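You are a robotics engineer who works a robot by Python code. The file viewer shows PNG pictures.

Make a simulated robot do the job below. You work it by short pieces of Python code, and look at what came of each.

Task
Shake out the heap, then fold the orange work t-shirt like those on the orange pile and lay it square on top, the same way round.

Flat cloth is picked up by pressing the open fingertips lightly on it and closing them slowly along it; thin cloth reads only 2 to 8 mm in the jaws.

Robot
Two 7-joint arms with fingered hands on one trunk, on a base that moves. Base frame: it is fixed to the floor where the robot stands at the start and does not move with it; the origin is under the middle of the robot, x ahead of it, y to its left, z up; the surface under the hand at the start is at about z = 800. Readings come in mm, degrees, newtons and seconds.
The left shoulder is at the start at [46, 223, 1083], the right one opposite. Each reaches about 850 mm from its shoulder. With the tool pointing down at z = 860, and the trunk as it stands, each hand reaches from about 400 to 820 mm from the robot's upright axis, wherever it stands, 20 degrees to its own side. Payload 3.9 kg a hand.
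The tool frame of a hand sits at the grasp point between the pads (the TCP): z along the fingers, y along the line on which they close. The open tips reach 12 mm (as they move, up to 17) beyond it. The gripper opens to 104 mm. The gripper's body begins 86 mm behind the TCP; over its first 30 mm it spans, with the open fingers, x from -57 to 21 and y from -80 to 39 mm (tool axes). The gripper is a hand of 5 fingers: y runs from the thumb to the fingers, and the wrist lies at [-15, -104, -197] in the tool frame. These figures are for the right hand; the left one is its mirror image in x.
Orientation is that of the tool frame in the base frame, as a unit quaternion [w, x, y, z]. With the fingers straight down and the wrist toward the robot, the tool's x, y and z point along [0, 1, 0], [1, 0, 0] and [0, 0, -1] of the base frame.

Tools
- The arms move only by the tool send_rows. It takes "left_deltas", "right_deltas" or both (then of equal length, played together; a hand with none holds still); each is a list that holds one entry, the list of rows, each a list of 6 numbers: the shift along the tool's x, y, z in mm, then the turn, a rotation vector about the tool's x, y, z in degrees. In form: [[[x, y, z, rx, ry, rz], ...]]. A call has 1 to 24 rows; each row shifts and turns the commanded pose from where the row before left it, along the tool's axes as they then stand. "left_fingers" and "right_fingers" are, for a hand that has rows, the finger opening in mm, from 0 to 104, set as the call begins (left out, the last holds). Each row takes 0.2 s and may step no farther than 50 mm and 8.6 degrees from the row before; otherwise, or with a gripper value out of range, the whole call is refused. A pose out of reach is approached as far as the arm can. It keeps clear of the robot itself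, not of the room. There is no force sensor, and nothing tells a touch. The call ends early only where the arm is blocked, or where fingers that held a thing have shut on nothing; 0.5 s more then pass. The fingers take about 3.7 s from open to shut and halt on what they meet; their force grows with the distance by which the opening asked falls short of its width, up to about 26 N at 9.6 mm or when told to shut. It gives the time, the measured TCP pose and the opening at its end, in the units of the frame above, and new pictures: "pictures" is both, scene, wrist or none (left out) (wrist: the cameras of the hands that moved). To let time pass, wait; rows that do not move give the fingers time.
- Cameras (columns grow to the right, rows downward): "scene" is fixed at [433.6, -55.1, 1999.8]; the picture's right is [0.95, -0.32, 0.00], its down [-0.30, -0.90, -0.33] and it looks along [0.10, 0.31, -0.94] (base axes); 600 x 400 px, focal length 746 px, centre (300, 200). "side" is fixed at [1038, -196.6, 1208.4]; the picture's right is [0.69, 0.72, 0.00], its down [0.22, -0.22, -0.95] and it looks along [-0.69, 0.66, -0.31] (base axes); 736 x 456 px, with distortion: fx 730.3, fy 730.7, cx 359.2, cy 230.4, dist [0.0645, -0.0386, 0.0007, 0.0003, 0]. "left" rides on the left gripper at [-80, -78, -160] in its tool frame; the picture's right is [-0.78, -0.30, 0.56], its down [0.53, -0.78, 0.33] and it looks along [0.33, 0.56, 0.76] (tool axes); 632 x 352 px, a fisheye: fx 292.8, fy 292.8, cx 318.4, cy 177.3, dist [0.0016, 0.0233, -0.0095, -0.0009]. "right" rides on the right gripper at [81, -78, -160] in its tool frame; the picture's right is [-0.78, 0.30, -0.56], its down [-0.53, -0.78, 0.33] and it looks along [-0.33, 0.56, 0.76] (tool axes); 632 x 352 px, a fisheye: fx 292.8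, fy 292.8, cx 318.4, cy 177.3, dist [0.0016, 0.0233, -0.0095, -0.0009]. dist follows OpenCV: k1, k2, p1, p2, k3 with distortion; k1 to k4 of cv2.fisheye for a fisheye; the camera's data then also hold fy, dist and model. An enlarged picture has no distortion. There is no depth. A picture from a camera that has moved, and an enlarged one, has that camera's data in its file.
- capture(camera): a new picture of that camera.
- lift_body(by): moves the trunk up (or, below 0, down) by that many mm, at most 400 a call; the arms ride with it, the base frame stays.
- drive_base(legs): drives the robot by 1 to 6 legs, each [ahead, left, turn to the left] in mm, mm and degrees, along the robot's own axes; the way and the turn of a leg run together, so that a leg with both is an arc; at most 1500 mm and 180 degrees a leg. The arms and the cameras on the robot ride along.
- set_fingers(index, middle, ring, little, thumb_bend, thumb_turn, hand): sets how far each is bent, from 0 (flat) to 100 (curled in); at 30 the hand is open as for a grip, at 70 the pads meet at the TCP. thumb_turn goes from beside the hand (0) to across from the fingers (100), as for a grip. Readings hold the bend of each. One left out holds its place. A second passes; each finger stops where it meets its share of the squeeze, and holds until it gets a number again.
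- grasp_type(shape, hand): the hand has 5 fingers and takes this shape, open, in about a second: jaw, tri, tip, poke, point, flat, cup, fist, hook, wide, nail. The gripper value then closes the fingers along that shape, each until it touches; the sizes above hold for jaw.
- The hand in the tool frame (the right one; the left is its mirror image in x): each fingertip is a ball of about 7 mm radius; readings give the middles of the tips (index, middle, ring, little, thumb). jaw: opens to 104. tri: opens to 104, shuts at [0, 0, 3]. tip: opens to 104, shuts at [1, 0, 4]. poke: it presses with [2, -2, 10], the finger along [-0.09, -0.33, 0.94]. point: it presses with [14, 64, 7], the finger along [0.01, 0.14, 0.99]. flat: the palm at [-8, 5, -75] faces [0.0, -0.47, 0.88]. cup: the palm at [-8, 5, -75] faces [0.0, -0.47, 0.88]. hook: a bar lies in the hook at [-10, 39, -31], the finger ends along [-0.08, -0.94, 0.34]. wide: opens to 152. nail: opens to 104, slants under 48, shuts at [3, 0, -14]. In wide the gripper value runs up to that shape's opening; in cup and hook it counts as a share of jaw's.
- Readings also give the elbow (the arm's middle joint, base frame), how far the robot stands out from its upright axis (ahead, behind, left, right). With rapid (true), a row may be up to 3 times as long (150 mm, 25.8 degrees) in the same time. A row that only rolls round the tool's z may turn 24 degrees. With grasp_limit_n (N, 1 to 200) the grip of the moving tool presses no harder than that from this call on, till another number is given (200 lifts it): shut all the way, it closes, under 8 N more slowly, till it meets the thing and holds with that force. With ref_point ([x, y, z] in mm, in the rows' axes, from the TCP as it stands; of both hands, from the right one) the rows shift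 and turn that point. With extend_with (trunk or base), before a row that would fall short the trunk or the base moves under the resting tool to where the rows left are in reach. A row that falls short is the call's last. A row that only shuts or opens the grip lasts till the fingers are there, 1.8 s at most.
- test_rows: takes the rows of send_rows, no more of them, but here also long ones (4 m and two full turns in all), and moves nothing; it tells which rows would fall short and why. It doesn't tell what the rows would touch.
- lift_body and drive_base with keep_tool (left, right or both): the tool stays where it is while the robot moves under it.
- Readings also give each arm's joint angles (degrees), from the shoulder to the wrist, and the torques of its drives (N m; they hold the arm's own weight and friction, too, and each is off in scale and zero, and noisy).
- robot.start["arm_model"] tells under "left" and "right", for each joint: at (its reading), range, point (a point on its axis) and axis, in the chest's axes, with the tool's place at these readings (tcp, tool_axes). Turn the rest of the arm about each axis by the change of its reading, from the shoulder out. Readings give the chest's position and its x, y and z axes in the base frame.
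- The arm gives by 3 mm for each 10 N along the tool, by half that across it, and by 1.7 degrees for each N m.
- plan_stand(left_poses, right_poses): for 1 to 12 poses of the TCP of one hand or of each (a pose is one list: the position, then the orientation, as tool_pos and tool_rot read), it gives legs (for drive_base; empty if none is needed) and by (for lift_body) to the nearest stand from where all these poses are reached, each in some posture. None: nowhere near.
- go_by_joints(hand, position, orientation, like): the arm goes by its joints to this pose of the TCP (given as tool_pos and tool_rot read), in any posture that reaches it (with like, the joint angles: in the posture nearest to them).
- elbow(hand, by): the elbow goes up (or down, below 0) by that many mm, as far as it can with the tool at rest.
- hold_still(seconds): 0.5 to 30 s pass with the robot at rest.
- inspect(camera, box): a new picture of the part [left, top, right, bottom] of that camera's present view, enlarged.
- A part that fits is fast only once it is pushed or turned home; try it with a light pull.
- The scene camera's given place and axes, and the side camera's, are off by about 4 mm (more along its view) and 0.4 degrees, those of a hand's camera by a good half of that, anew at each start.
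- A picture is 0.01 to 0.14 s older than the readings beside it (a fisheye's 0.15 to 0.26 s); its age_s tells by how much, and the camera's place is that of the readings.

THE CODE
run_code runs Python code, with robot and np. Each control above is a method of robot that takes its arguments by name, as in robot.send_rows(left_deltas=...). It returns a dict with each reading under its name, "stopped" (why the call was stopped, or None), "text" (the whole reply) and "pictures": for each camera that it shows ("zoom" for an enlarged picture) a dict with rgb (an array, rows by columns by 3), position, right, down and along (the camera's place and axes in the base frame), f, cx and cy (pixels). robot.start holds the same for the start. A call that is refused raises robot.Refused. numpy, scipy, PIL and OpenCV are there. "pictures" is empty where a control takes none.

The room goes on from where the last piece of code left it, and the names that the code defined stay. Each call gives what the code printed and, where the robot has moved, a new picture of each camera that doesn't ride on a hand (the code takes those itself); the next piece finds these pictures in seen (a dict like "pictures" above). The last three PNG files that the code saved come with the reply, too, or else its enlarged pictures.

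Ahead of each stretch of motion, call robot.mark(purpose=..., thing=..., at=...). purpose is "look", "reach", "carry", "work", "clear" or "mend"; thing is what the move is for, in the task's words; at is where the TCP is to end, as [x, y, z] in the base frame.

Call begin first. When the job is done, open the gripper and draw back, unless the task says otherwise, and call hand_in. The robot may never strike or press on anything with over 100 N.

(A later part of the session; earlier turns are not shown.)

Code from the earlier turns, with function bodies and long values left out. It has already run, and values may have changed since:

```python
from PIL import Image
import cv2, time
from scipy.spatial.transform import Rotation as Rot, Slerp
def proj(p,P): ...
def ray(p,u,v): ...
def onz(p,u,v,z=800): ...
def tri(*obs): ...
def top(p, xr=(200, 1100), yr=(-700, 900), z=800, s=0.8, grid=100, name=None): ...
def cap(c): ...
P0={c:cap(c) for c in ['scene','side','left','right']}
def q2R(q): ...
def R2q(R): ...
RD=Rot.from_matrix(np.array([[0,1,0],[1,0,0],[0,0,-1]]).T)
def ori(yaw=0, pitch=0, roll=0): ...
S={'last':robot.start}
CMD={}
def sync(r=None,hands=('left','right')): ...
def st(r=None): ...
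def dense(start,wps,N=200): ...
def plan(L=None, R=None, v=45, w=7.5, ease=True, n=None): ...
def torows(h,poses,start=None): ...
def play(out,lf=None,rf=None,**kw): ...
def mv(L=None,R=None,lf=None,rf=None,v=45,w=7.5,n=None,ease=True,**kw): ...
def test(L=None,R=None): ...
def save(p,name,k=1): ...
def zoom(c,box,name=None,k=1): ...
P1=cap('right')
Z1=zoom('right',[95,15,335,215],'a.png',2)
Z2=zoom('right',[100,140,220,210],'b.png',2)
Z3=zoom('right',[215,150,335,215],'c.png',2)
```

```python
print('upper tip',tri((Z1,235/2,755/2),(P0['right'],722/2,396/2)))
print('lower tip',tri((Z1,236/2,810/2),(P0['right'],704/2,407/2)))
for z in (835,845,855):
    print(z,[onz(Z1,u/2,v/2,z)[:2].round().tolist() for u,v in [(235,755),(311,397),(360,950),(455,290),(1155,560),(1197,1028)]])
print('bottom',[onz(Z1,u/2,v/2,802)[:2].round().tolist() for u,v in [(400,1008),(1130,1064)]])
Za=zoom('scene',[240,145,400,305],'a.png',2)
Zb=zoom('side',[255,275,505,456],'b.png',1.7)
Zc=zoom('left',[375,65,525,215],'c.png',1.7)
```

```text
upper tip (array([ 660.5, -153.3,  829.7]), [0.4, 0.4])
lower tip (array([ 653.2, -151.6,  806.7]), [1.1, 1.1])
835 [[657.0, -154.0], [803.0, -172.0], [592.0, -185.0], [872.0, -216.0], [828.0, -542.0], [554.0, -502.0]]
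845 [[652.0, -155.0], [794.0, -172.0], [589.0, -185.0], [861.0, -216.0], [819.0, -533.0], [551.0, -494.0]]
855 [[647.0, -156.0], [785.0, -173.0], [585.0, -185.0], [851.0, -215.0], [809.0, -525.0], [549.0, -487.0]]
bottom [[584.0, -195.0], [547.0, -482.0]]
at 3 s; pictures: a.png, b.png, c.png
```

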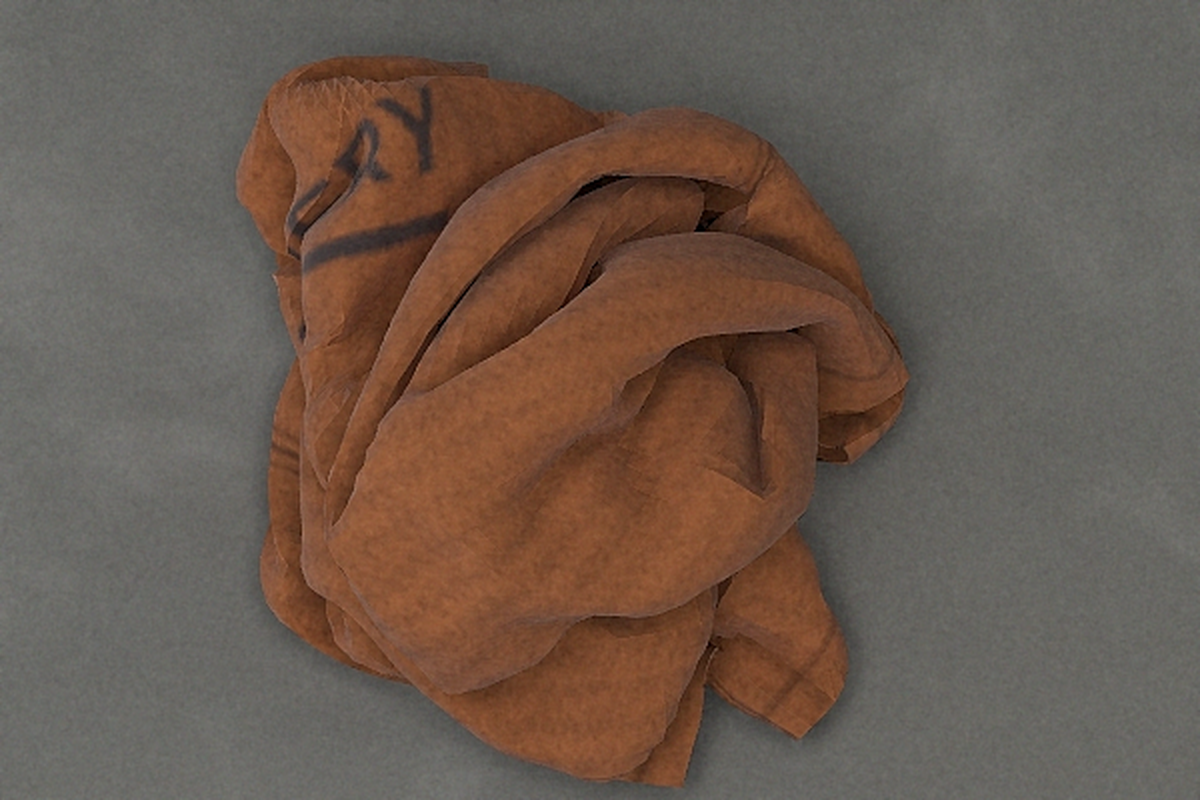

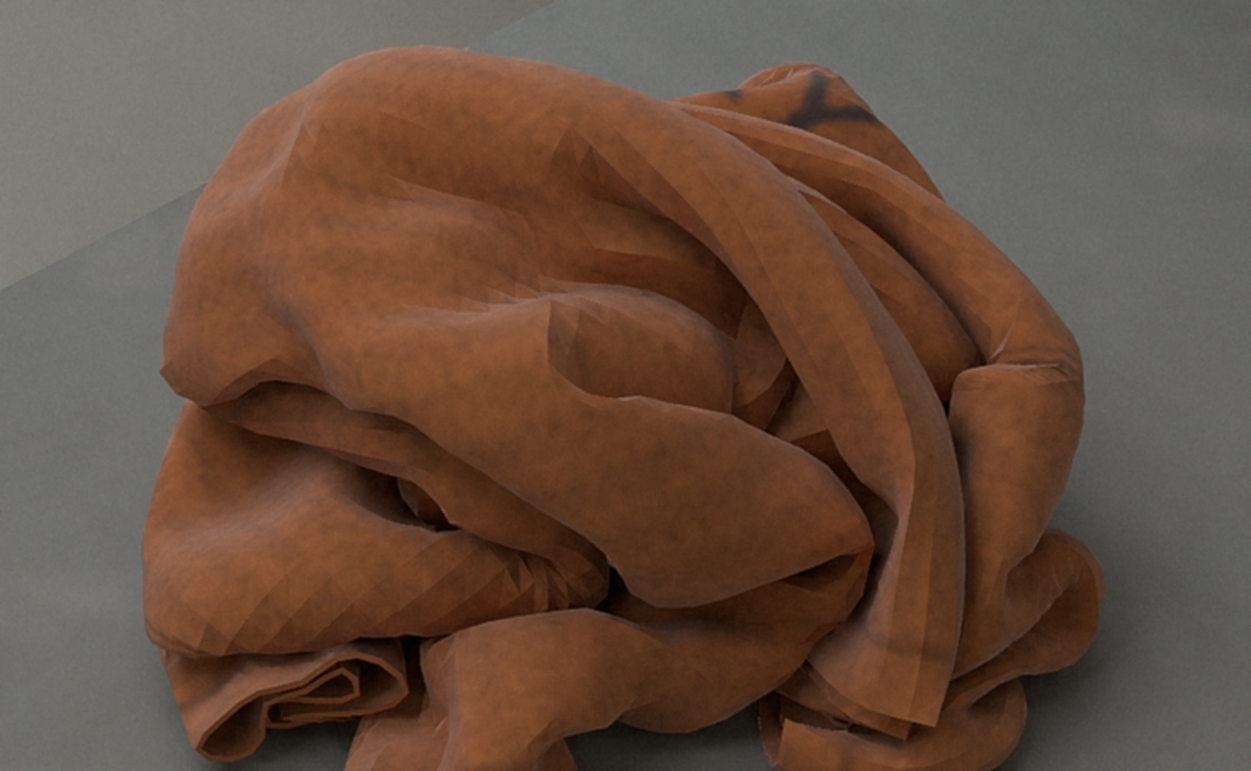

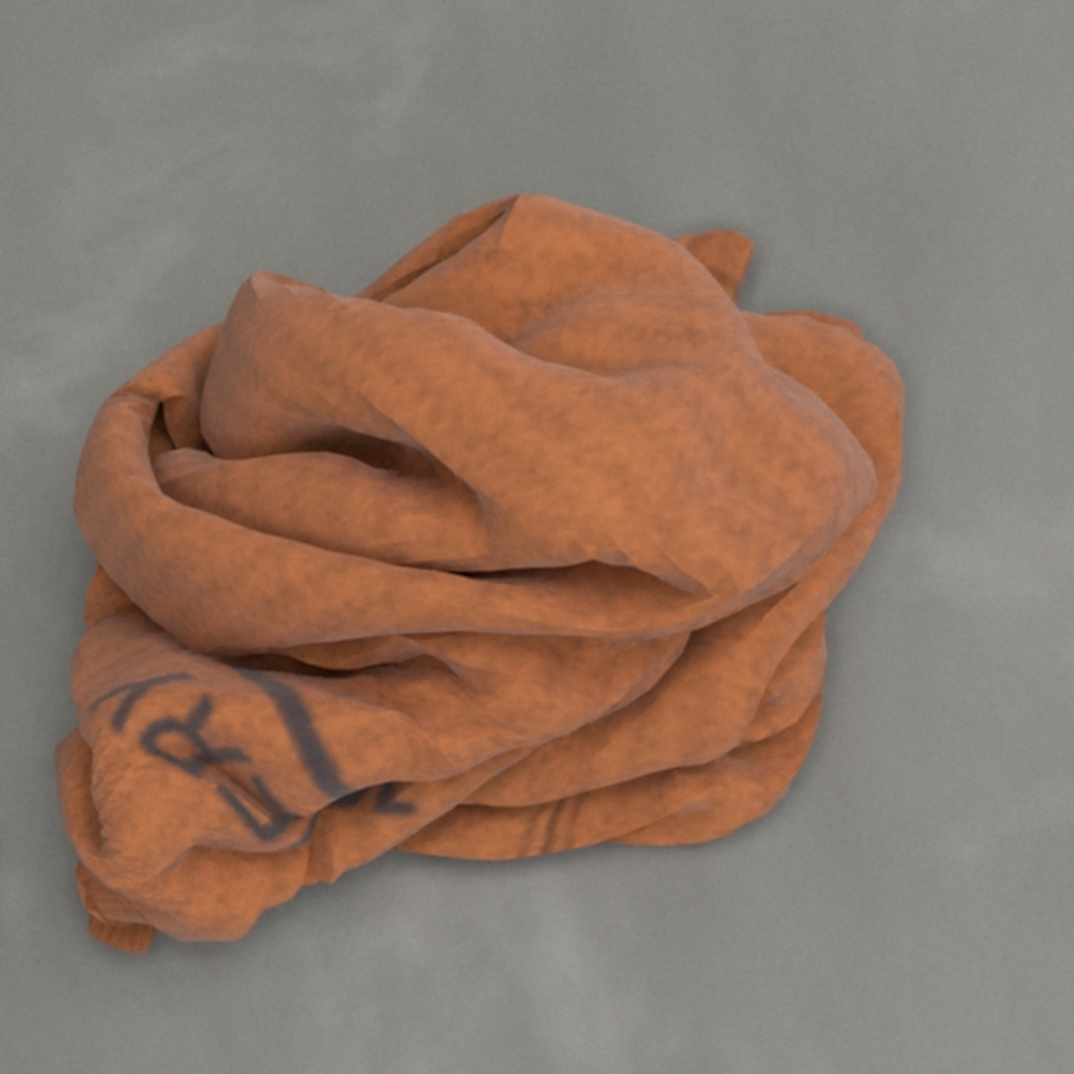

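```python
Zd=zoom('left',[378,165,430,217],'a.png',1.5)
Ze=zoom('scene',[240,145,310,215],'b.png',1.7)
Zf=zoom('scene',[315,215,395,305],'c.png',1.7)
```

```text
at 3 s; pictures: a.png, b.png, c.png
```

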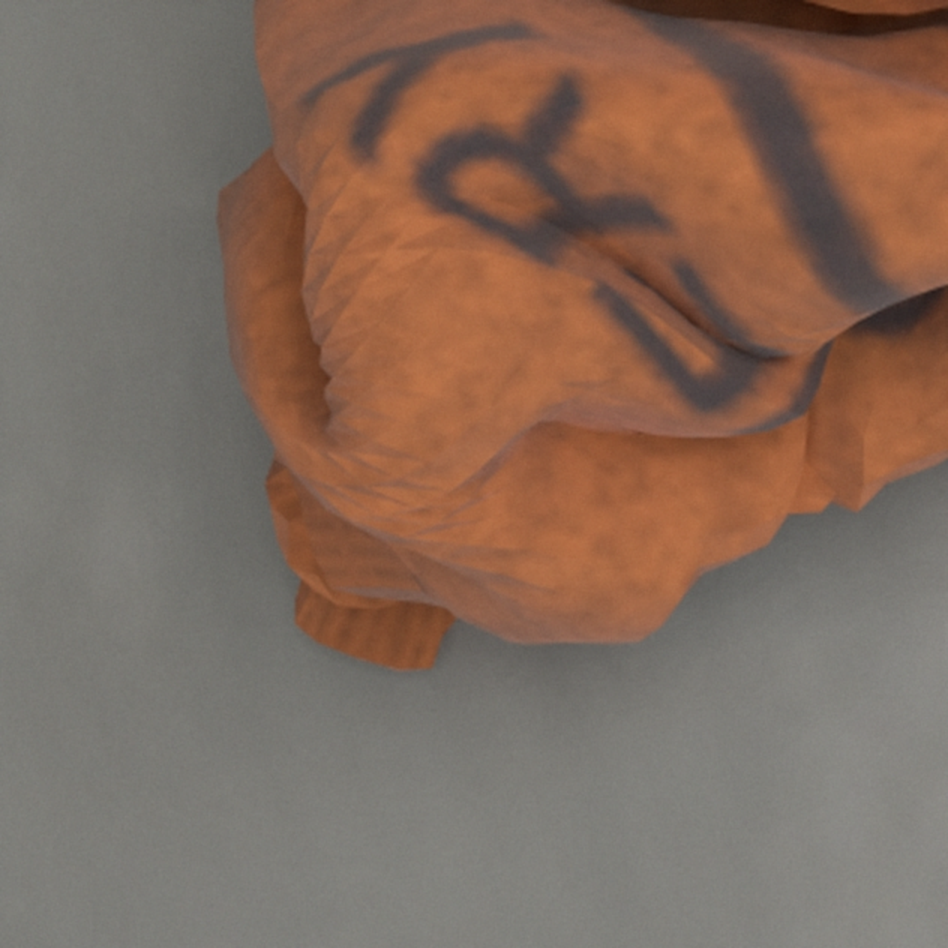

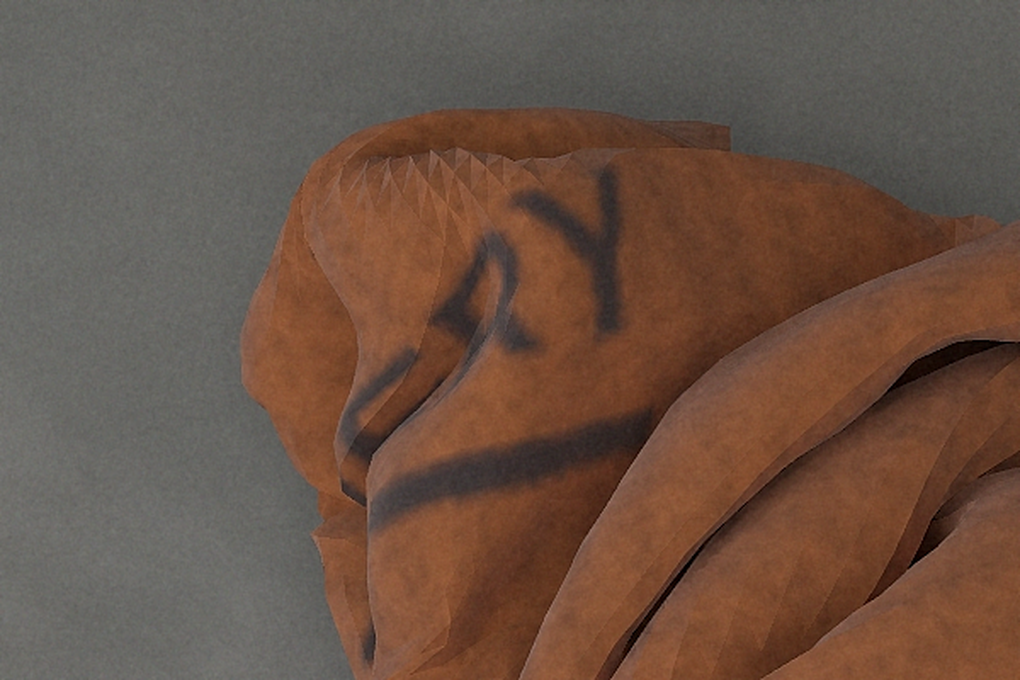

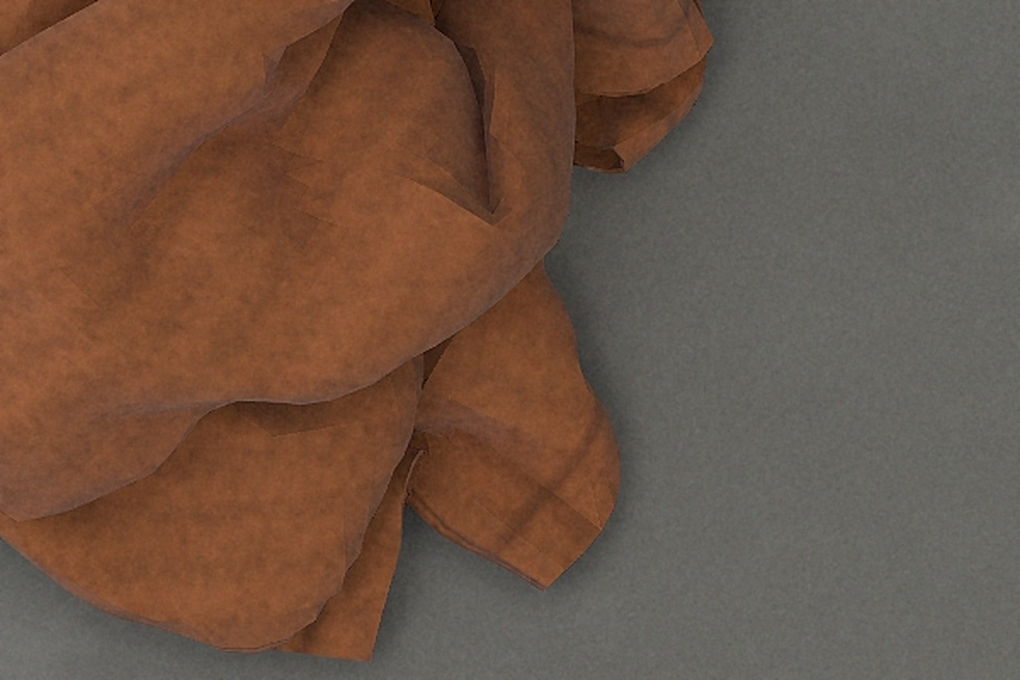

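```python
from scipy.optimize import least_squares
AM=robot.start['arm_model']
def rod(a,t):
    K=np.array([[0,-a[2],a[1]],[a[2],0,-a[0]],[-a[1],a[0],0]]);return np.eye(3)+np.sin(t)*K+(1-np.cos(t))*K@K
AMN={h:dict(at=np.array(m['at']),rg=np.array(m['range']),pt=np.array(m['point']),ax=np.array(m['axis'])/np.linalg.norm(m['axis'],axis=1)[:,None],tcp=np.array(m['tcp']),R=Rot.from_matrix(np.array(m['tool_axes']).T).as_matrix()) for h,m in AM.items()}
def chest(r=None):
    r=r or S['last'];return np.array(r['chest position']),np.array(r['chest axes']).T
def fk(h,q,ch=None):
    m=AMN[h];c,C=ch or chest();R=C.copy();t=c.copy();pts=[];axs=[]
    for i in range(7):
        pts.append(R@m['pt'][i]+t);axs.append(R@m['ax'][i])
        Ri=rod(m['ax'][i],np.radians(q[i]-m['at'][i]));t=t+R@(m['pt'][i]-Ri@m['pt'][i]);R=R@Ri
    return R@m['tcp']+t,R@m['R'],np.array(pts),np.array(axs)
def ik(h,p,R,q0=None,ch=None,it=60,mar=3):
    m=AMN[h];q=np.array(q0 if q0 is not None else S['last'][h+'_joint angles'],float);Rm=R.as_matrix();p=np.array(p,float)
    lo,hi=m['rg'][:,0]+mar,m['rg'][:,1]-mar
    for k in range(it):
        x,X,pts,axs=fk(h,q,ch);e=np.r_[p-x,200*Rot.from_matrix(Rm@X.T).as_rotvec()]
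        if np.linalg.norm(e)<.5:break
        J=np.r_[np.cross(axs,x-pts).T,200*axs.T];free=np.ones(7)
        for _ in range(3):
            Jf=J*free;dq=np.degrees(Jf.T@np.linalg.solve(Jf@Jf.T+200*np.eye(6),e))
            hit=((q<=lo+1e-6)&(dq<0))|((q>=hi-1e-6)&(dq>0))
            if not hit.any():break
            free[hit]=0
        dq*=min(1,15/max(1e-9,abs(dq).max()));q=np.clip(q+dq,lo,hi)
    return q,float(np.linalg.norm(e))
for h in AM: print(fk(h,S['last'][h+'_joint angles'])[0],S['last'][h+'_tool_pos'])
print(S['last']['stands out'])
print('estop',tri((P0['scene'],113,398),(P0['left'],565.5,327),(P0['right'],84,348)))
print('base front',[onz(P0['scene'],u,v,400).round() for u,v in [(95,379),(150,387),(178,398),(50,395)]])
TA=np.radians(11.0);U=np.array([np.cos(TA),np.sin(TA),0]);V=np.array([-np.sin(TA),np.cos(TA),0])
def T(u,v,z): return U*u+V*v+np.array([0,0,z])
def iT(p): return np.array([np.dot(p,U),np.dot(p,V),p[2]]).round(1)
print('corner tip',tri((Zf,545/1.7,587/1.7),(Zc,752/1.7,240/1.7)), onz(Zf,545/1.7,587/1.7,805),onz(Zf,620/1.7,480/1.7,810),onz(Zf,410/1.7,497/1.7,805))
print('Y base',tri((Ze,610/1.7,330/1.7),(Zd,530/1.5,32/1.5)))
print('R top',tri((Ze,495/1.7,240/1.7),(Zd,425/1.5,170/1.5)))
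print('collar tip',onz(Zd,400/1.5,665/1.5,805))
print('hem',tri((Za,910/2,375/2),(Zb,938/1.7,722/1.7)))
print('peak',tri((Za,765/2,492/2),(Zb,550/1.7,303/1.7),(Zc,520/1.7,196/1.7)))
for ps in [0,20,40,60]:
    o=[]
    for x in range(700,1100,20):
        q,e=ik('right',[x,-200,805],ori(0,ps))
        if e<2:o.append(x)
    print(ps,o[-1:] )
```

```text
[ 402.34250318  414.91767865 1123.14216536] [403.2, 417.1, 1120.9]
[ 458.28579626 -303.08887157 1081.44142861] [459.2, -300.8, 1080.7]
[520.0, 410.0, 610.0, 560.0]
estop (array([ 83.6, 200. , 271.9]), [7.6, 0.7, 8.0])
base front [array([ 78., 236., 400.]), array([183., 183., 400.]), array([233., 143., 400.]), array([-18., 234., 400.])]
corner tip (array([607.1, 158.7, 820.5]), [2.3, 2.3]) [607.54039135 159.93406134 805.        ] [630.15610644 175.94009566 810.        ] [586.59519777 187.76383439 805.        ]
Y base (array([546.3, 355.7, 890.3]), [1.0, 1.0])
R top (array([532.6, 373.4, 899.7]), [1.4, 1.4])
collar tip [520.01669712 421.90375674 805.        ]
hem (array([683.4, 261.8, 817.2]), [0.5, 0.5])
peak (array([609.6, 218.3, 903.5]), [1.1, 0.9, 0.6])
0 [760]
20 [820]
40 []
60 []
at 3 s; pictures: none, as the robot has not moved
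```

```python
top(Za,xr=(440,720),yr=(110,460),z=815,s=3.2,grid=50,name='a.png')
Zg=zoom('side',[255,390,395,456],'b.png',1.7)
print(tri((Zf,372/1.7,658/1.7),(Zb,200/1.7,755/1.7)))
print(tri((Zf,424/1.7,452/1.7),(Zb,405/1.7,690/1.7)))
rng=np.random.default_rng(0)
def ikm(h,p,R,ch=None,n=8):
    best=ik(h,p,R,ch=ch)
    for i in range(n):
        if best[1]<1:break
        m=AMN[h];c=ik(h,p,R,q0=rng.uniform(m['rg'][:,0],m['rg'][:,1])*.7,ch=ch)
        if c[1]<best[1]:best=c
    return best
for ps in [0,20,40,60]:
    for x in [500,700,800,860,920]:
        q,e=ikm('right',[x,-200,805],ori(0,ps));print(ps,x,q.round(),round(e))
```

```text
(array([566.9, 156.6, 802. ]), [1.2, 1.2])
(array([591.4, 193.9, 812.7]), [0.8, 0.8])
0 500 [  99.   53. -107.  118. -135.   64. -100.] 0
0 700 [  95.   29. -102.   64. -113.   49. -132.] 0
0 800 [  90.    4.  -97.   11.  -91.   42. -169.] 18
0 860 [ 79.  -1.  -3.  20.   0. -47.   3.] 66
0 920 [ 79.  -1.   2.  20.  -4. -41.   2.] 115
20 500 [ 49.  54. -61. 127.   9. -72.  71.] 0
20 700 [  92.   36. -106.   81. -153.   43.  -98.] 0
20 800 [  90.   19. -105.   42. -129.   27. -122.] 0
20 860 [  82.    1.   -8.    5. -161.   19.  169.] 30
20 920 [ 76.   3. -30.  20.  11. -24.  19.] 81
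40 500 [ 41.  56. -69. 128. 153.  67. -92.] 0
40 700 [ 48.  32. -48.  86. -14. -41.  65.] 0
40 800 [ 53.   5. -13.  54.  -7. -22.  20.] 0
40 860 [ 76.  -1.   6.   7.  21.   1. -27.] 6
40 920 [ 82.  -2. -47.   5.  90.   5. -43.] 64
60 500 [ -8.  -0.  -2. 119. -11.  -7.  10.] 0
60 700 [ 27.  -2.   1.  80.   9.  -3. -12.] 0
60 800 [ 67.  21. -81.  46. 117.  38. -42.] 0
60 860 [ 74.  -0.  55.   5. -52.  30.  -4.] 17
60 920 [ 73.   7. -58.  17. -99. -20. 154.] 74
at 3 s; pictures: a.png, b.png
```

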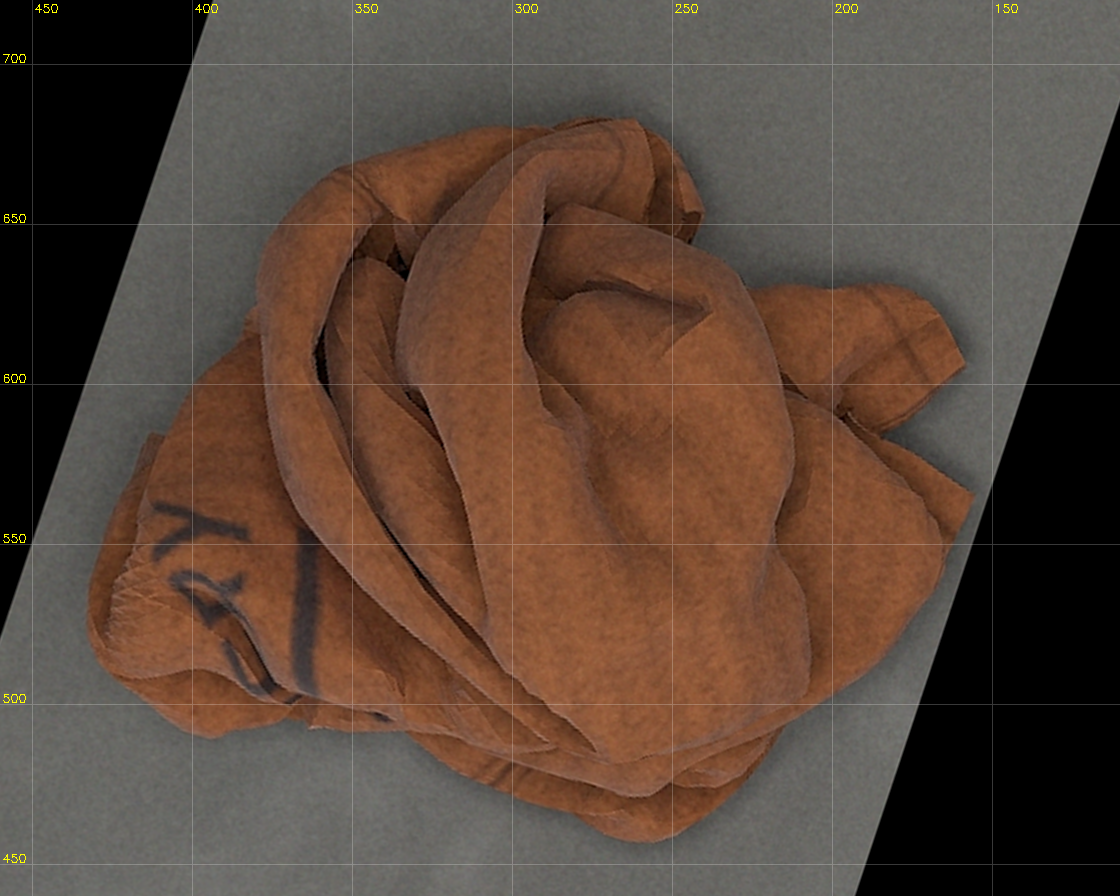

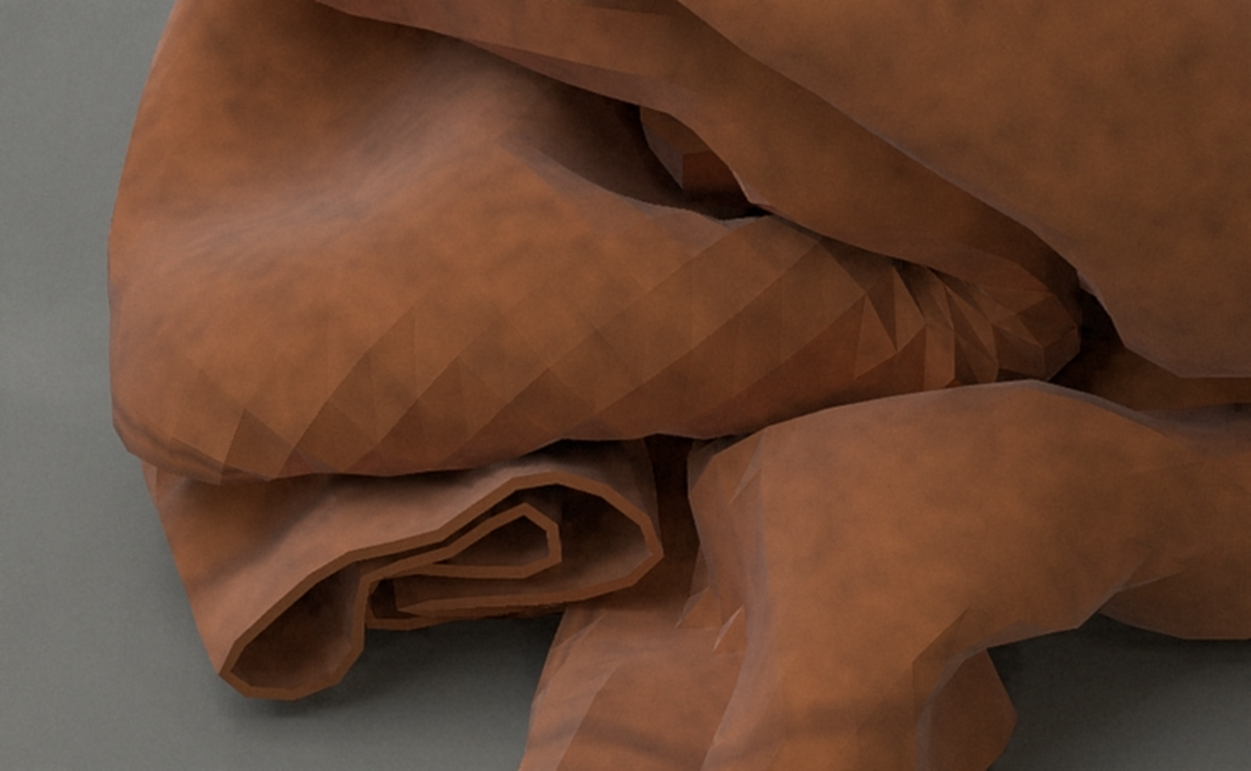

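```python
t0=time.time()
robot.mark(purpose='reach',thing='heap (hem corner of the t-shirt)',at=[612,182,813])
r=robot.drive_base(legs=[[40,105,11]]);S['last']=r;sync();st();print(r['stands out'],r['chest position'],time.time()-t0)
test(R=[([600,150,940],ori(25,5)),([612,182,813],ori(25,0))])
```

```text
t 4.7 stopped None base [30.5, 107.7, 11.1] trunk [-204.0, 187.0]
  left [345.5, 593.2, 1121.1] y [ 0.98  0.19 -0.  ] z [-0. -0. -1.] w 103.7 elb [-27.0, 641.0, 1186.0] q [18, 107, 22, 108, 103, -80, 24] err [0. 0. 0.]
  right [537.1, -100.8, 1080.8] y [ 0.91 -0.41 -0.  ] z [-0.  0. -1.] w 103.7 elb [323.0, -337.0, 1185.0] q [130, 59, -92, 114, -101, 106, -96] err [0. 0. 0.]
[520.0, 410.0, 610.0, 560.0] [35.8, 108.9, 1087.4] 1.9602925777435303
every row is in reach
right fingertips at the last pose, as now bent (base frame): [[662.0, 211.0, 809.0], [670.0, 196.0, 808.0], [678.0, 181.0, 812.0], [682.0, 167.0, 832.0], [559.0, 157.0, 811.0]]
at 5 s; pictures: scene, side
```

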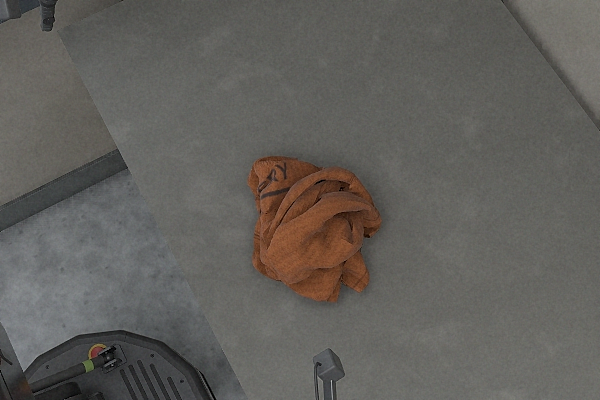

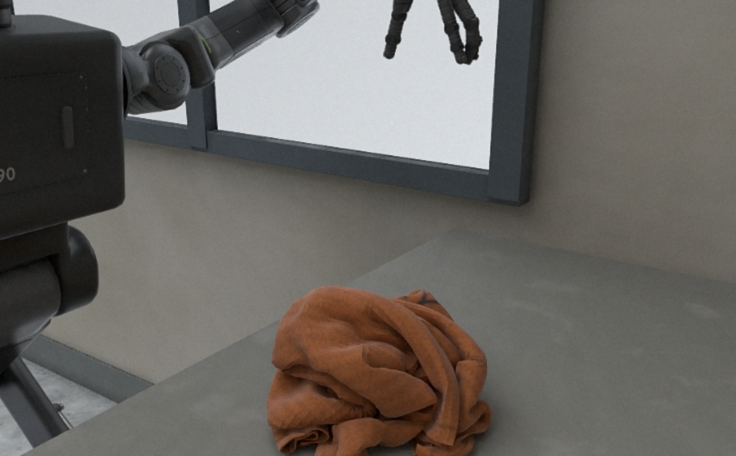

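```python
def markpts(im,p,pts,k=1,col=(0,255,0)):
    im=np.ascontiguousarray(im)
    for P in pts:
        u,v=proj(p,P);cv2.circle(im,(int(u*k),int(v*k)),4,col,1)
    return im
def tips(h,r=None):
    r=r or S['last'];return np.array(r[h+'_tool_pos'])+q2R(r[h+'_tool_rot']).apply(np.array(r[h+'_fingertips']))
def zat(c,P,half,name=None,k=1.5,pts=()):
    p=cap(c);u,v=proj(p,P);H,W=p['rgb'].shape[:2]
    b=[max(0,u-half),max(0,v-half),min(W,u+half),min(H,v+half)]
    z=zoom(c,b)
    if name:
        im=cv2.resize(z['rgb'],None,fx=k,fy=k,interpolation=cv2.INTER_CUBIC);Image.fromarray(markpts(im,z,pts,k)).save(name)
    return z
mv(R=[([595,130,950],ori(15,0)),([612,182,860],ori(25,0))],rf=46);st()
tp=tips('right');print(tp.round())
g=tp.copy();g[:,2]-=48
zat('right',[612,182,815],70,'a.png',pts=list(g)+list(tp));
```

```text
t 7.4 stopped None base [30.5, 107.6, 11.1] trunk [-204.0, 187.0]
  left [346.0, 593.8, 1120.6] y [ 0.98  0.19 -0.  ] z [-0. -0. -1.] w 103.7 elb [-27.0, 641.0, 1186.0] q [18, 107, 22, 108, 103, -81, 24] err [ 0.5  0.6 -0.5]
  right [612.9, 181.7, 859.1] y [ 0.91  0.43 -0.  ] z [-0. -0. -1.] w 46.4 elb [439.0, -165.0, 1098.0] q [101, 25, -99, 92, -120, 62, -118] err [ 0.9 -0.3 -0.9]
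[[638. 200. 855.]
 [645. 185. 854.]
 [652. 170. 859.]
 [660. 158. 872.]
 [585. 169. 856.]]
at 7 s; pictures: scene, side, a.png
```

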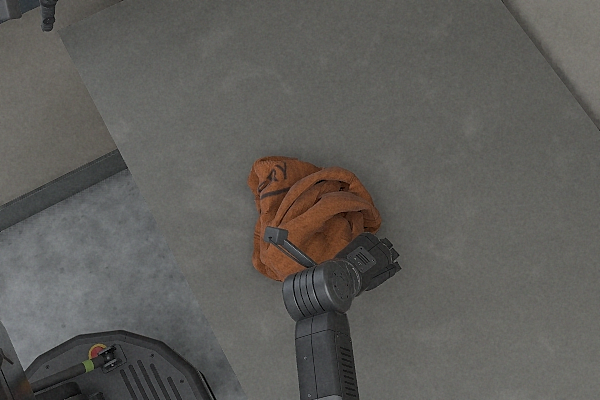

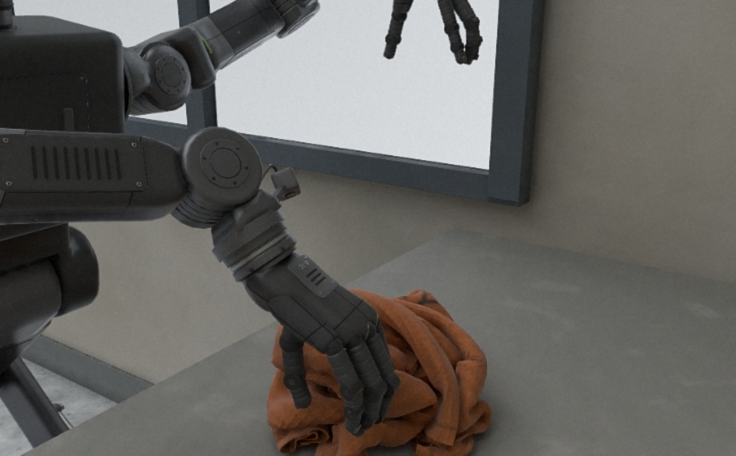

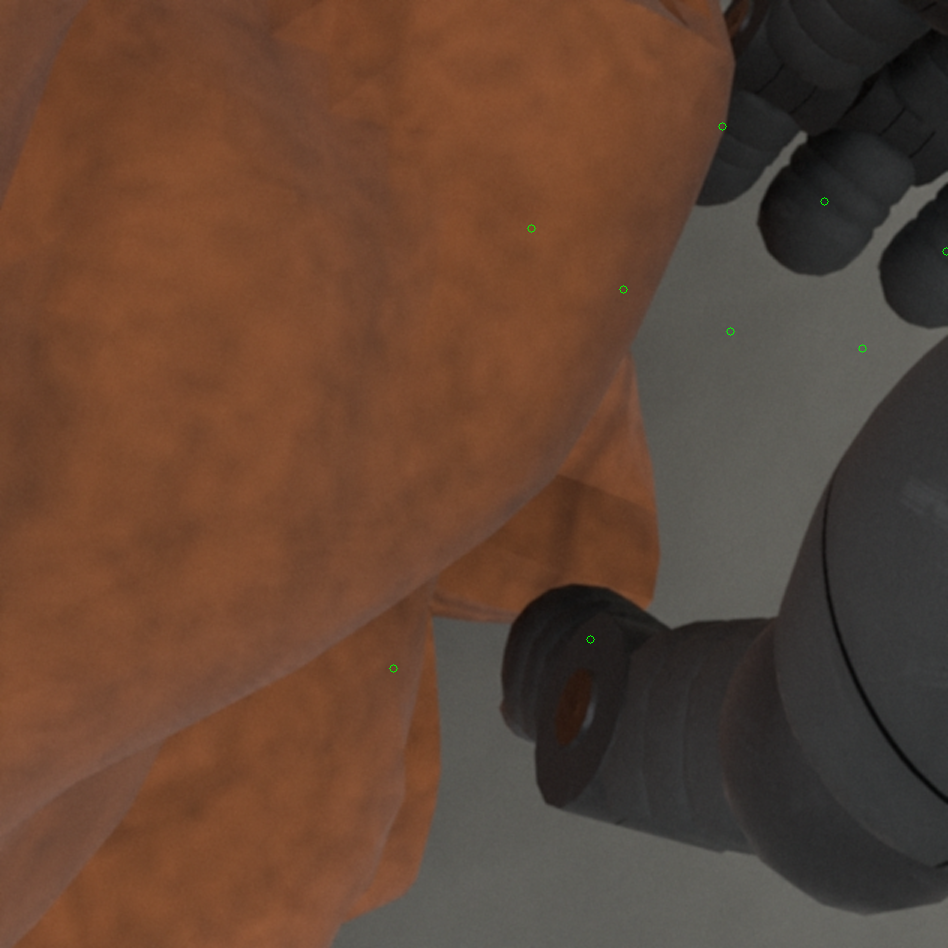

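```python
def hold(L=False,R=False,n=1): 
    return {h:[CMD[h]]*n for h,b in (('left',L),('right',R)) if b}
def tq(h): return np.array(S['last'][h+'_joint torques'])
print(tq('right'))
mv(R=[([616,176,835],None),([615,177,813],None)],v=20);st();print(tq('right'))
play(hold(R=True,n=2),rf=0);st();print(tq('right'),S['last']['right_bend'],S['last']['right_fingertips'])
zat('side',[612,182,830],70,'a.png');
```

```text
[16.78 -1.37 10.44 -2.39 -0.8  -0.77 -0.34]
t 8.7 stopped None base [30.5, 107.6, 11.1] trunk [-204.0, 187.0]
  left [346.2, 594.1, 1120.5] y [ 0.98  0.19 -0.  ] z [-0. -0. -1.] w 103.7 elb [-27.0, 641.0, 1186.0] q [18, 107, 22, 108, 103, -81, 24] err [ 0.7  0.9 -0.6]
  right [615.5, 177.3, 812.1] y [ 0.91  0.43 -0.  ] z [-0. -0. -1.] w 46.4 elb [439.0, -165.0, 1072.0] q [96, 25, -101, 91, -125, 58, -116] err [ 0.5  0.3 -0.9]
[15.87 -1.06 10.   -2.5  -0.79 -0.82 -0.45]
t 11.7 stopped None base [30.5, 107.6, 11.1] trunk [-204.0, 187.0]
  left [345.8, 594.5, 1120.3] y [ 0.98  0.19 -0.  ] z [-0. -0. -1.] w 103.7 elb [-27.0, 641.0, 1187.0] q [18, 107, 22, 108, 103, -80, 24] err [ 0.3  1.3 -0.8]
  right [615.4, 178.1, 813.4] y [ 0.91  0.43 -0.  ] z [-0. -0. -1.] w 0.0 elb [439.0, -165.0, 1073.0] q [96, 25, -101, 91, -125, 58, -116] err [0.4 1.1 0.4]
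[14.83 -0.39  8.12 -2.47 -0.58 -0.44 -0.47] [69.0, 70.0, 72.0, 72.0, 70.0, 100.0] [[6.7, 5.3, 4.8], [-8.8, 4.0, 5.6], [-26.9, -1.2, 0.5], [-42.1, 0.7, -12.2], [0.6, -10.3, 4.6]]
at 12 s; pictures: scene, side, a.png
```

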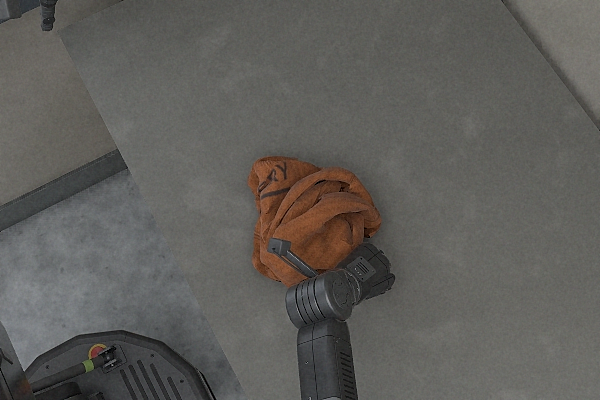

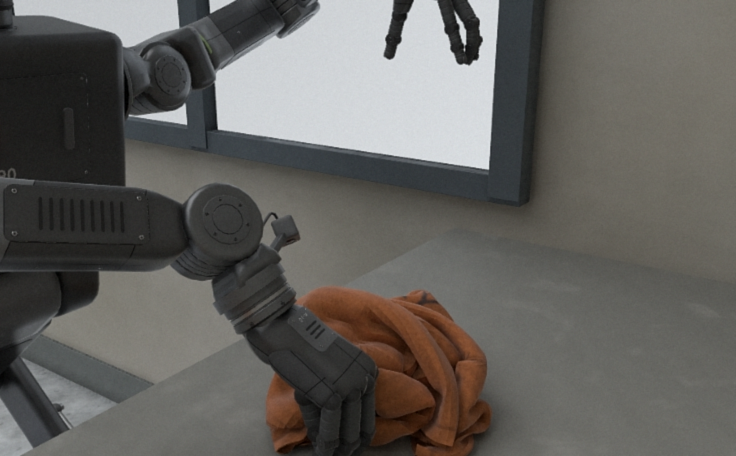

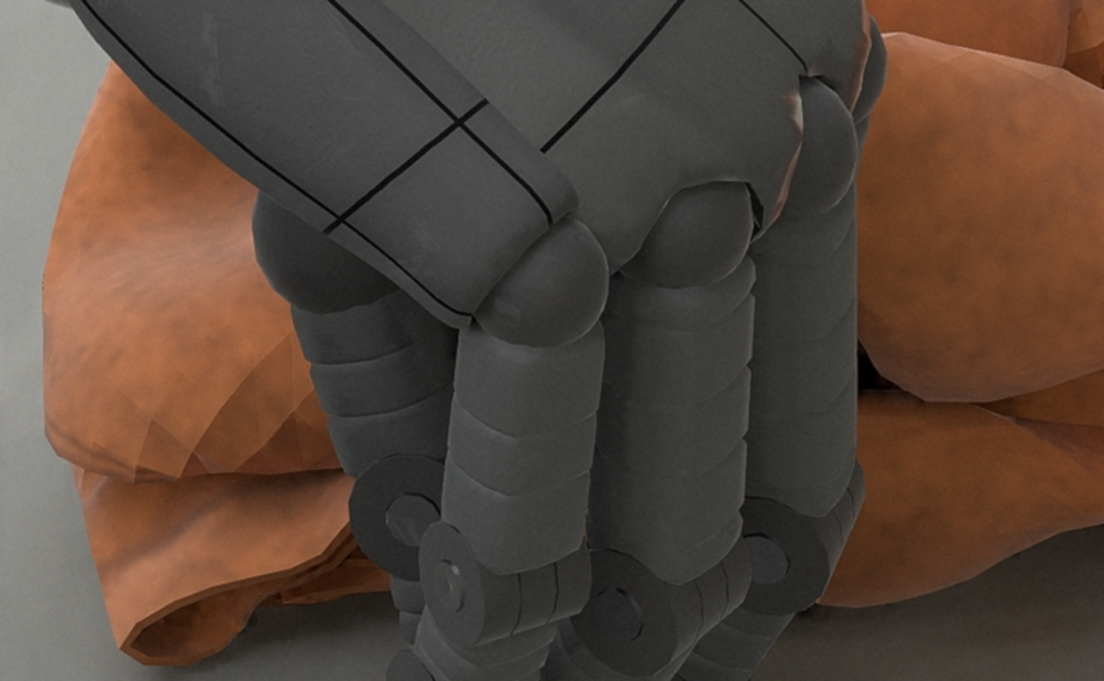

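```python
zat('right',CMD['right'][0],60,'a.png',pts=tips('right'));print(S['last']['text'])
```

```text
t: 11.7
left_tool_pos: [345.8, 594.5, 1120.3]
left_tool_rot: [0.0, 0.636, 0.772, -0.001]
left_gripper_width: 103.7
left_shape: jaw
left_bend: [30.0, 30.0, 30.0, 30.0, 30.0, 97.0]
left_fingertips: [[-6.3, 57.4, 2.4], [11.4, 59.1, 4.3], [27.6, 60.2, 1.0], [42.8, 57.3, -19.1], [0.4, -58.3, 2.3]]
left_joint angles: [17.6, 107.0, 22.4, 107.9, 102.9, -80.5, 23.9]
left_joint torques: [5.51, 12.8, 7.07, -1.26, -0.31, 0.71, 0.03]
left_elbow: [-27.0, 641.0, 1187.0]
right_tool_pos: [615.4, 178.1, 813.4]
right_tool_rot: [0.001, 0.536, 0.844, -0.002]
right_gripper_width: 0.0
right_shape: jaw
right_bend: [69.0, 70.0, 72.0, 72.0, 70.0, 100.0]
right_fingertips: [[6.7, 5.3, 4.8], [-8.8, 4.0, 5.6], [-26.9, -1.2, 0.5], [-42.1, 0.7, -12.2], [0.6, -10.3, 4.6]]
right_joint angles: [96.3, 25.2, -101.2, 90.8, -124.7, 58.3, -115.6]
right_joint torques: [14.83, -0.39, 8.12, -2.47, -0.58, -0.44, -0.47]
right_elbow: [439.0, -165.0, 1073.0]
right joints allow a turn about the tool's z of: [120.0, -30.0]
trunk travel left (down, up): [-204.0, 187.0]
robot x, y, heading: [30.5, 107.6, 11.1]
stands out: [640.0, 410.0, 610.0, 410.0]
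chest position: [36.3, 110.7, 1086.4]
chest axes: [[0.9737, 0.1884, -0.128], [-0.1902, 0.9818, -0.0019], [0.1253, 0.0262, 0.9918]]
at 12 s; pictures: a.png
```

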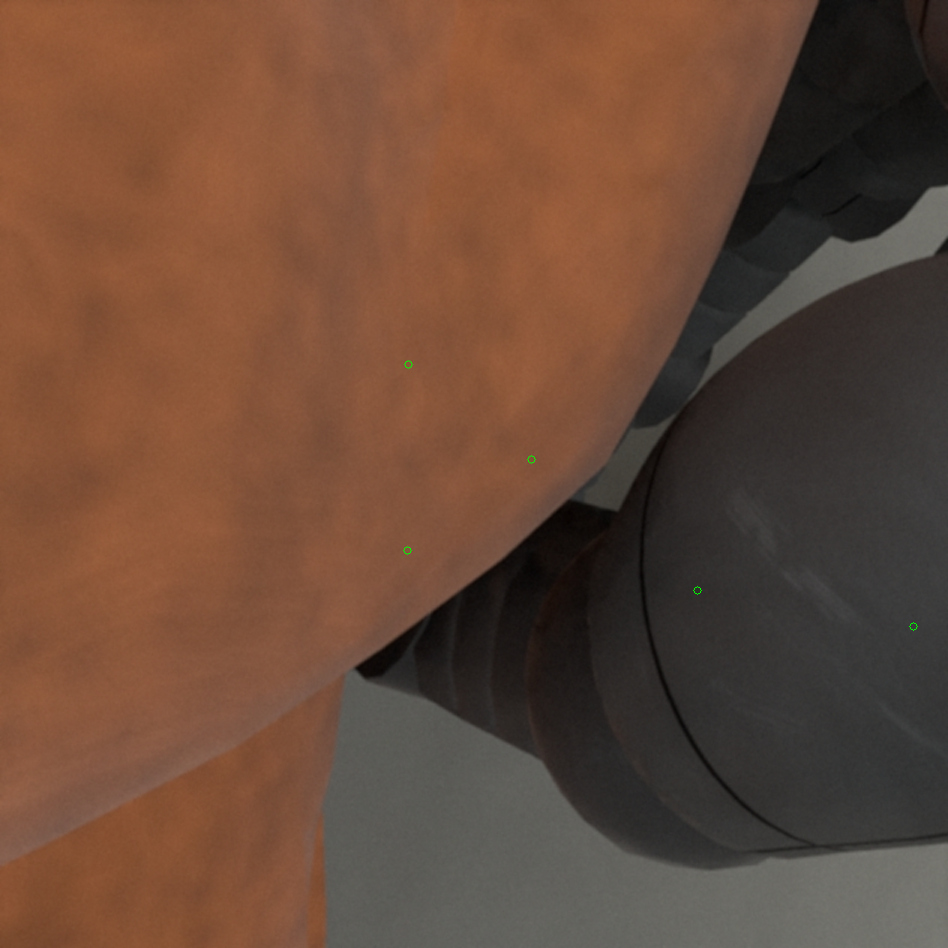

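```python
robot.mark(purpose='work',thing='heap: lift and shake out',at=[625,140,930])
mv(R=[([622,160,850],None),([625,140,930],ori(22,12))],v=30);st()
zat('right',CMD['right'][0],70,'a.png',pts=tips('right'));
```

```text
t 13.4 stopped None base [30.5, 107.6, 11.1] trunk [-204.0, 187.0]
  left [346.3, 594.1, 1120.4] y [ 0.98  0.19 -0.  ] z [-0. -0. -1.] w 103.7 elb [-27.0, 641.0, 1187.0] q [18, 107, 22, 108, 103, -80, 24] err [ 0.8  0.9 -0.7]
  right [626.0, 140.1, 929.1] y [0.91 0.36 0.21] z [ 0.19  0.08 -0.98] w 0.0 elb [421.0, -221.0, 1122.0] q [106, 36, -98, 104, -129, 62, -110] err [ 1.   0.1 -0.9]
at 13 s; pictures: scene, side, a.png
```

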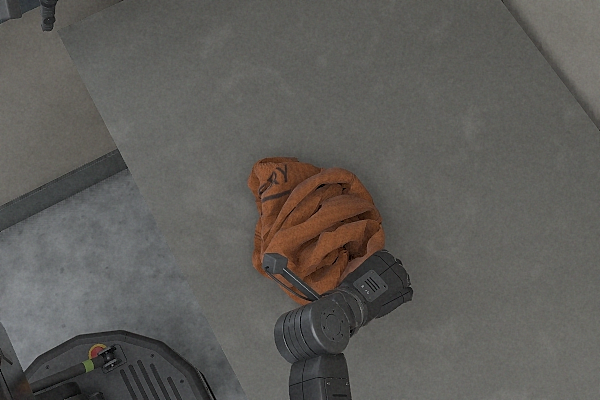

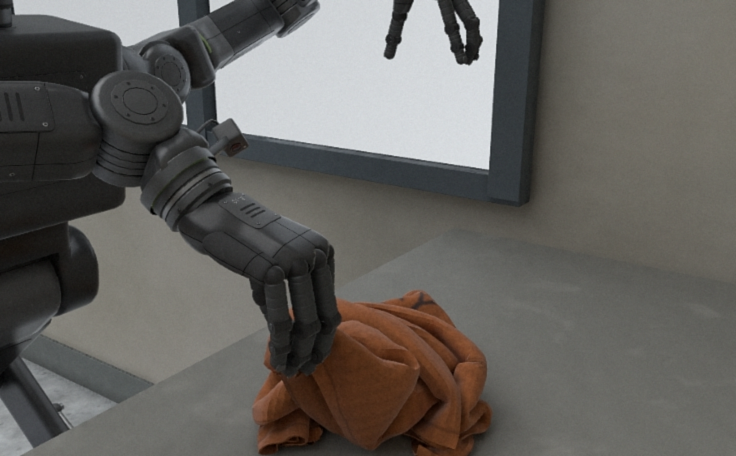

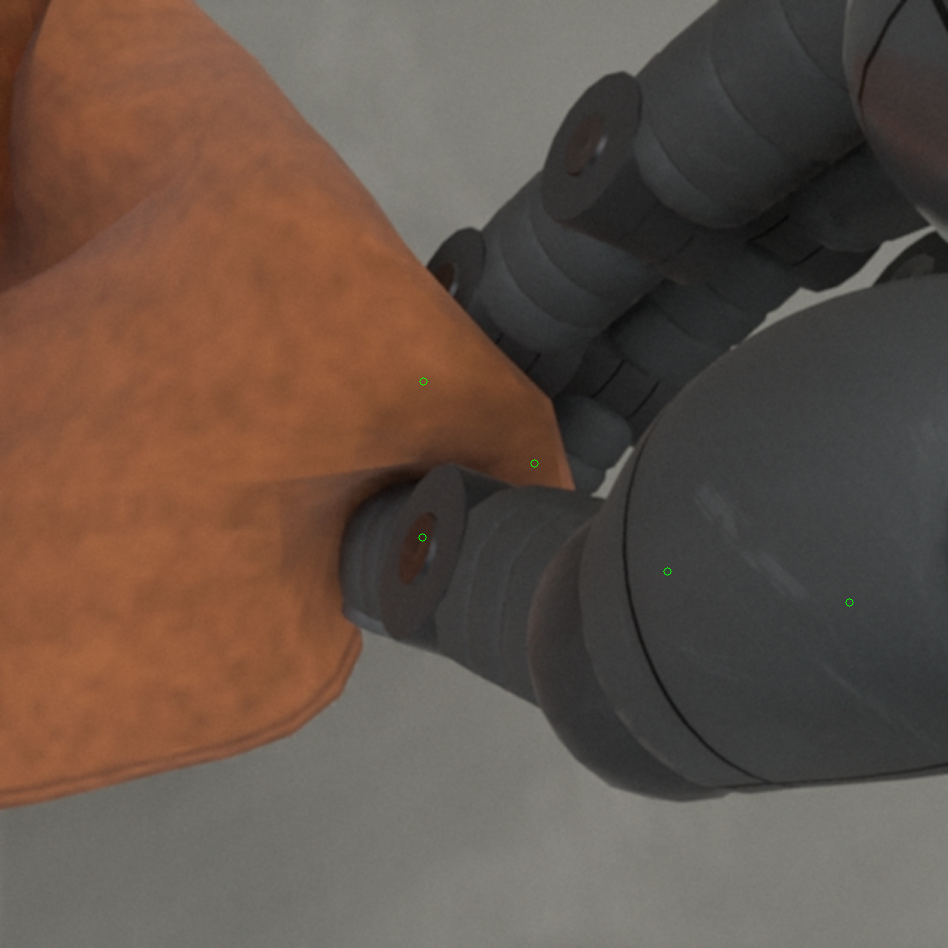

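```python
robot.mark(purpose='work',thing='heap: lift and shake out',at=T(640,130,1600).round().tolist())
r=robot.lift_body(by=175);S['last']=r;sync();st();print(r['chest position'],r['chest axes'],r['stands out'])
test(R=[(T(640,90,1300),ori(25,40)),(T(640,130,1600),ori(25,70))])
```

```text
t 16.2 stopped None base [30.6, 107.6, 11.1] trunk [-379.0, 12.0]
  left [346.6, 594.4, 1294.9] y [0.98 0.19 0.  ] z [ 0.  0. -1.] w 103.7 elb [-48.0, 621.0, 1406.0] q [3, 114, 20, 104, 106, -70, 22] err [0. 0. 0.]
  right [625.5, 141.0, 1103.3] y [0.91 0.37 0.21] z [ 0.2   0.07 -0.98] w 0.0 elb [393.0, -213.0, 1276.0] q [92, 33, -91, 96, -131, 62, -117] err [0. 0. 0.]
[1.0, 103.5, 1264.6] [[0.9818, 0.19, -0.0021], [-0.1901, 0.9818, -0.0013], [0.0018, 0.0017, 1.0]] [630.0, 310.0, 600.0, 450.0]
every row is in reach
right fingertips at the last pose, as now bent (base frame): [[608.0, 256.0, 1604.0], [615.0, 241.0, 1603.0], [616.0, 223.0, 1601.0], [613.0, 204.0, 1606.0], [605.0, 248.0, 1591.0]]
at 16 s; pictures: scene, side
```

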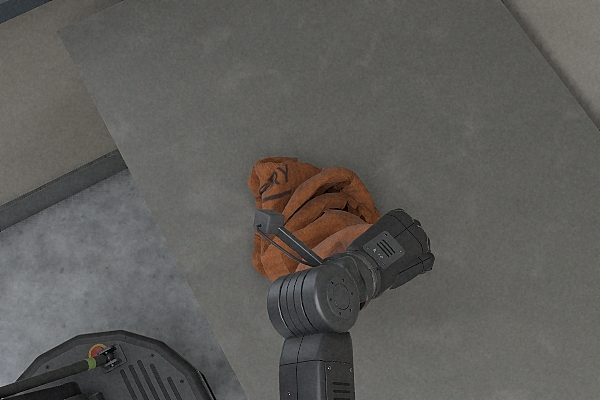

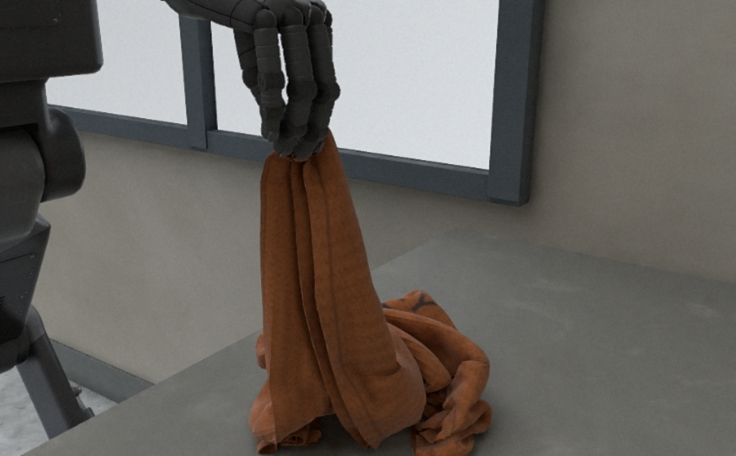

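```python
mv(R=[(T(640,90,1300),ori(25,40)),(T(640,130,1620),ori(25,65))],v=40);st()
PL=cap('left');PR=cap('right');save(PL,'a.png',1.6);save(PR,'b.png',1.6)
```

```text
t 21.1 stopped None base [30.5, 107.6, 11.1] trunk [-379.0, 12.0]
  left [346.1, 594.3, 1295.3] y [ 0.98  0.19 -0.  ] z [ 0. -0. -1.] w 103.7 elb [-48.0, 621.0, 1406.0] q [3, 114, 20, 104, 106, -70, 22] err [-0.5 -0.1  0.4]
  right [605.2, 247.6, 1620.6] y [0.39 0.18 0.91] z [ 0.82  0.38 -0.42] w 0.0 elb [353.0, -114.0, 1450.0] q [124, 13, -74, 71, -146, 55, -118] err [ 1.8 -2.1  0.6]
at 21 s; pictures: scene, side, a.png, b.png
```

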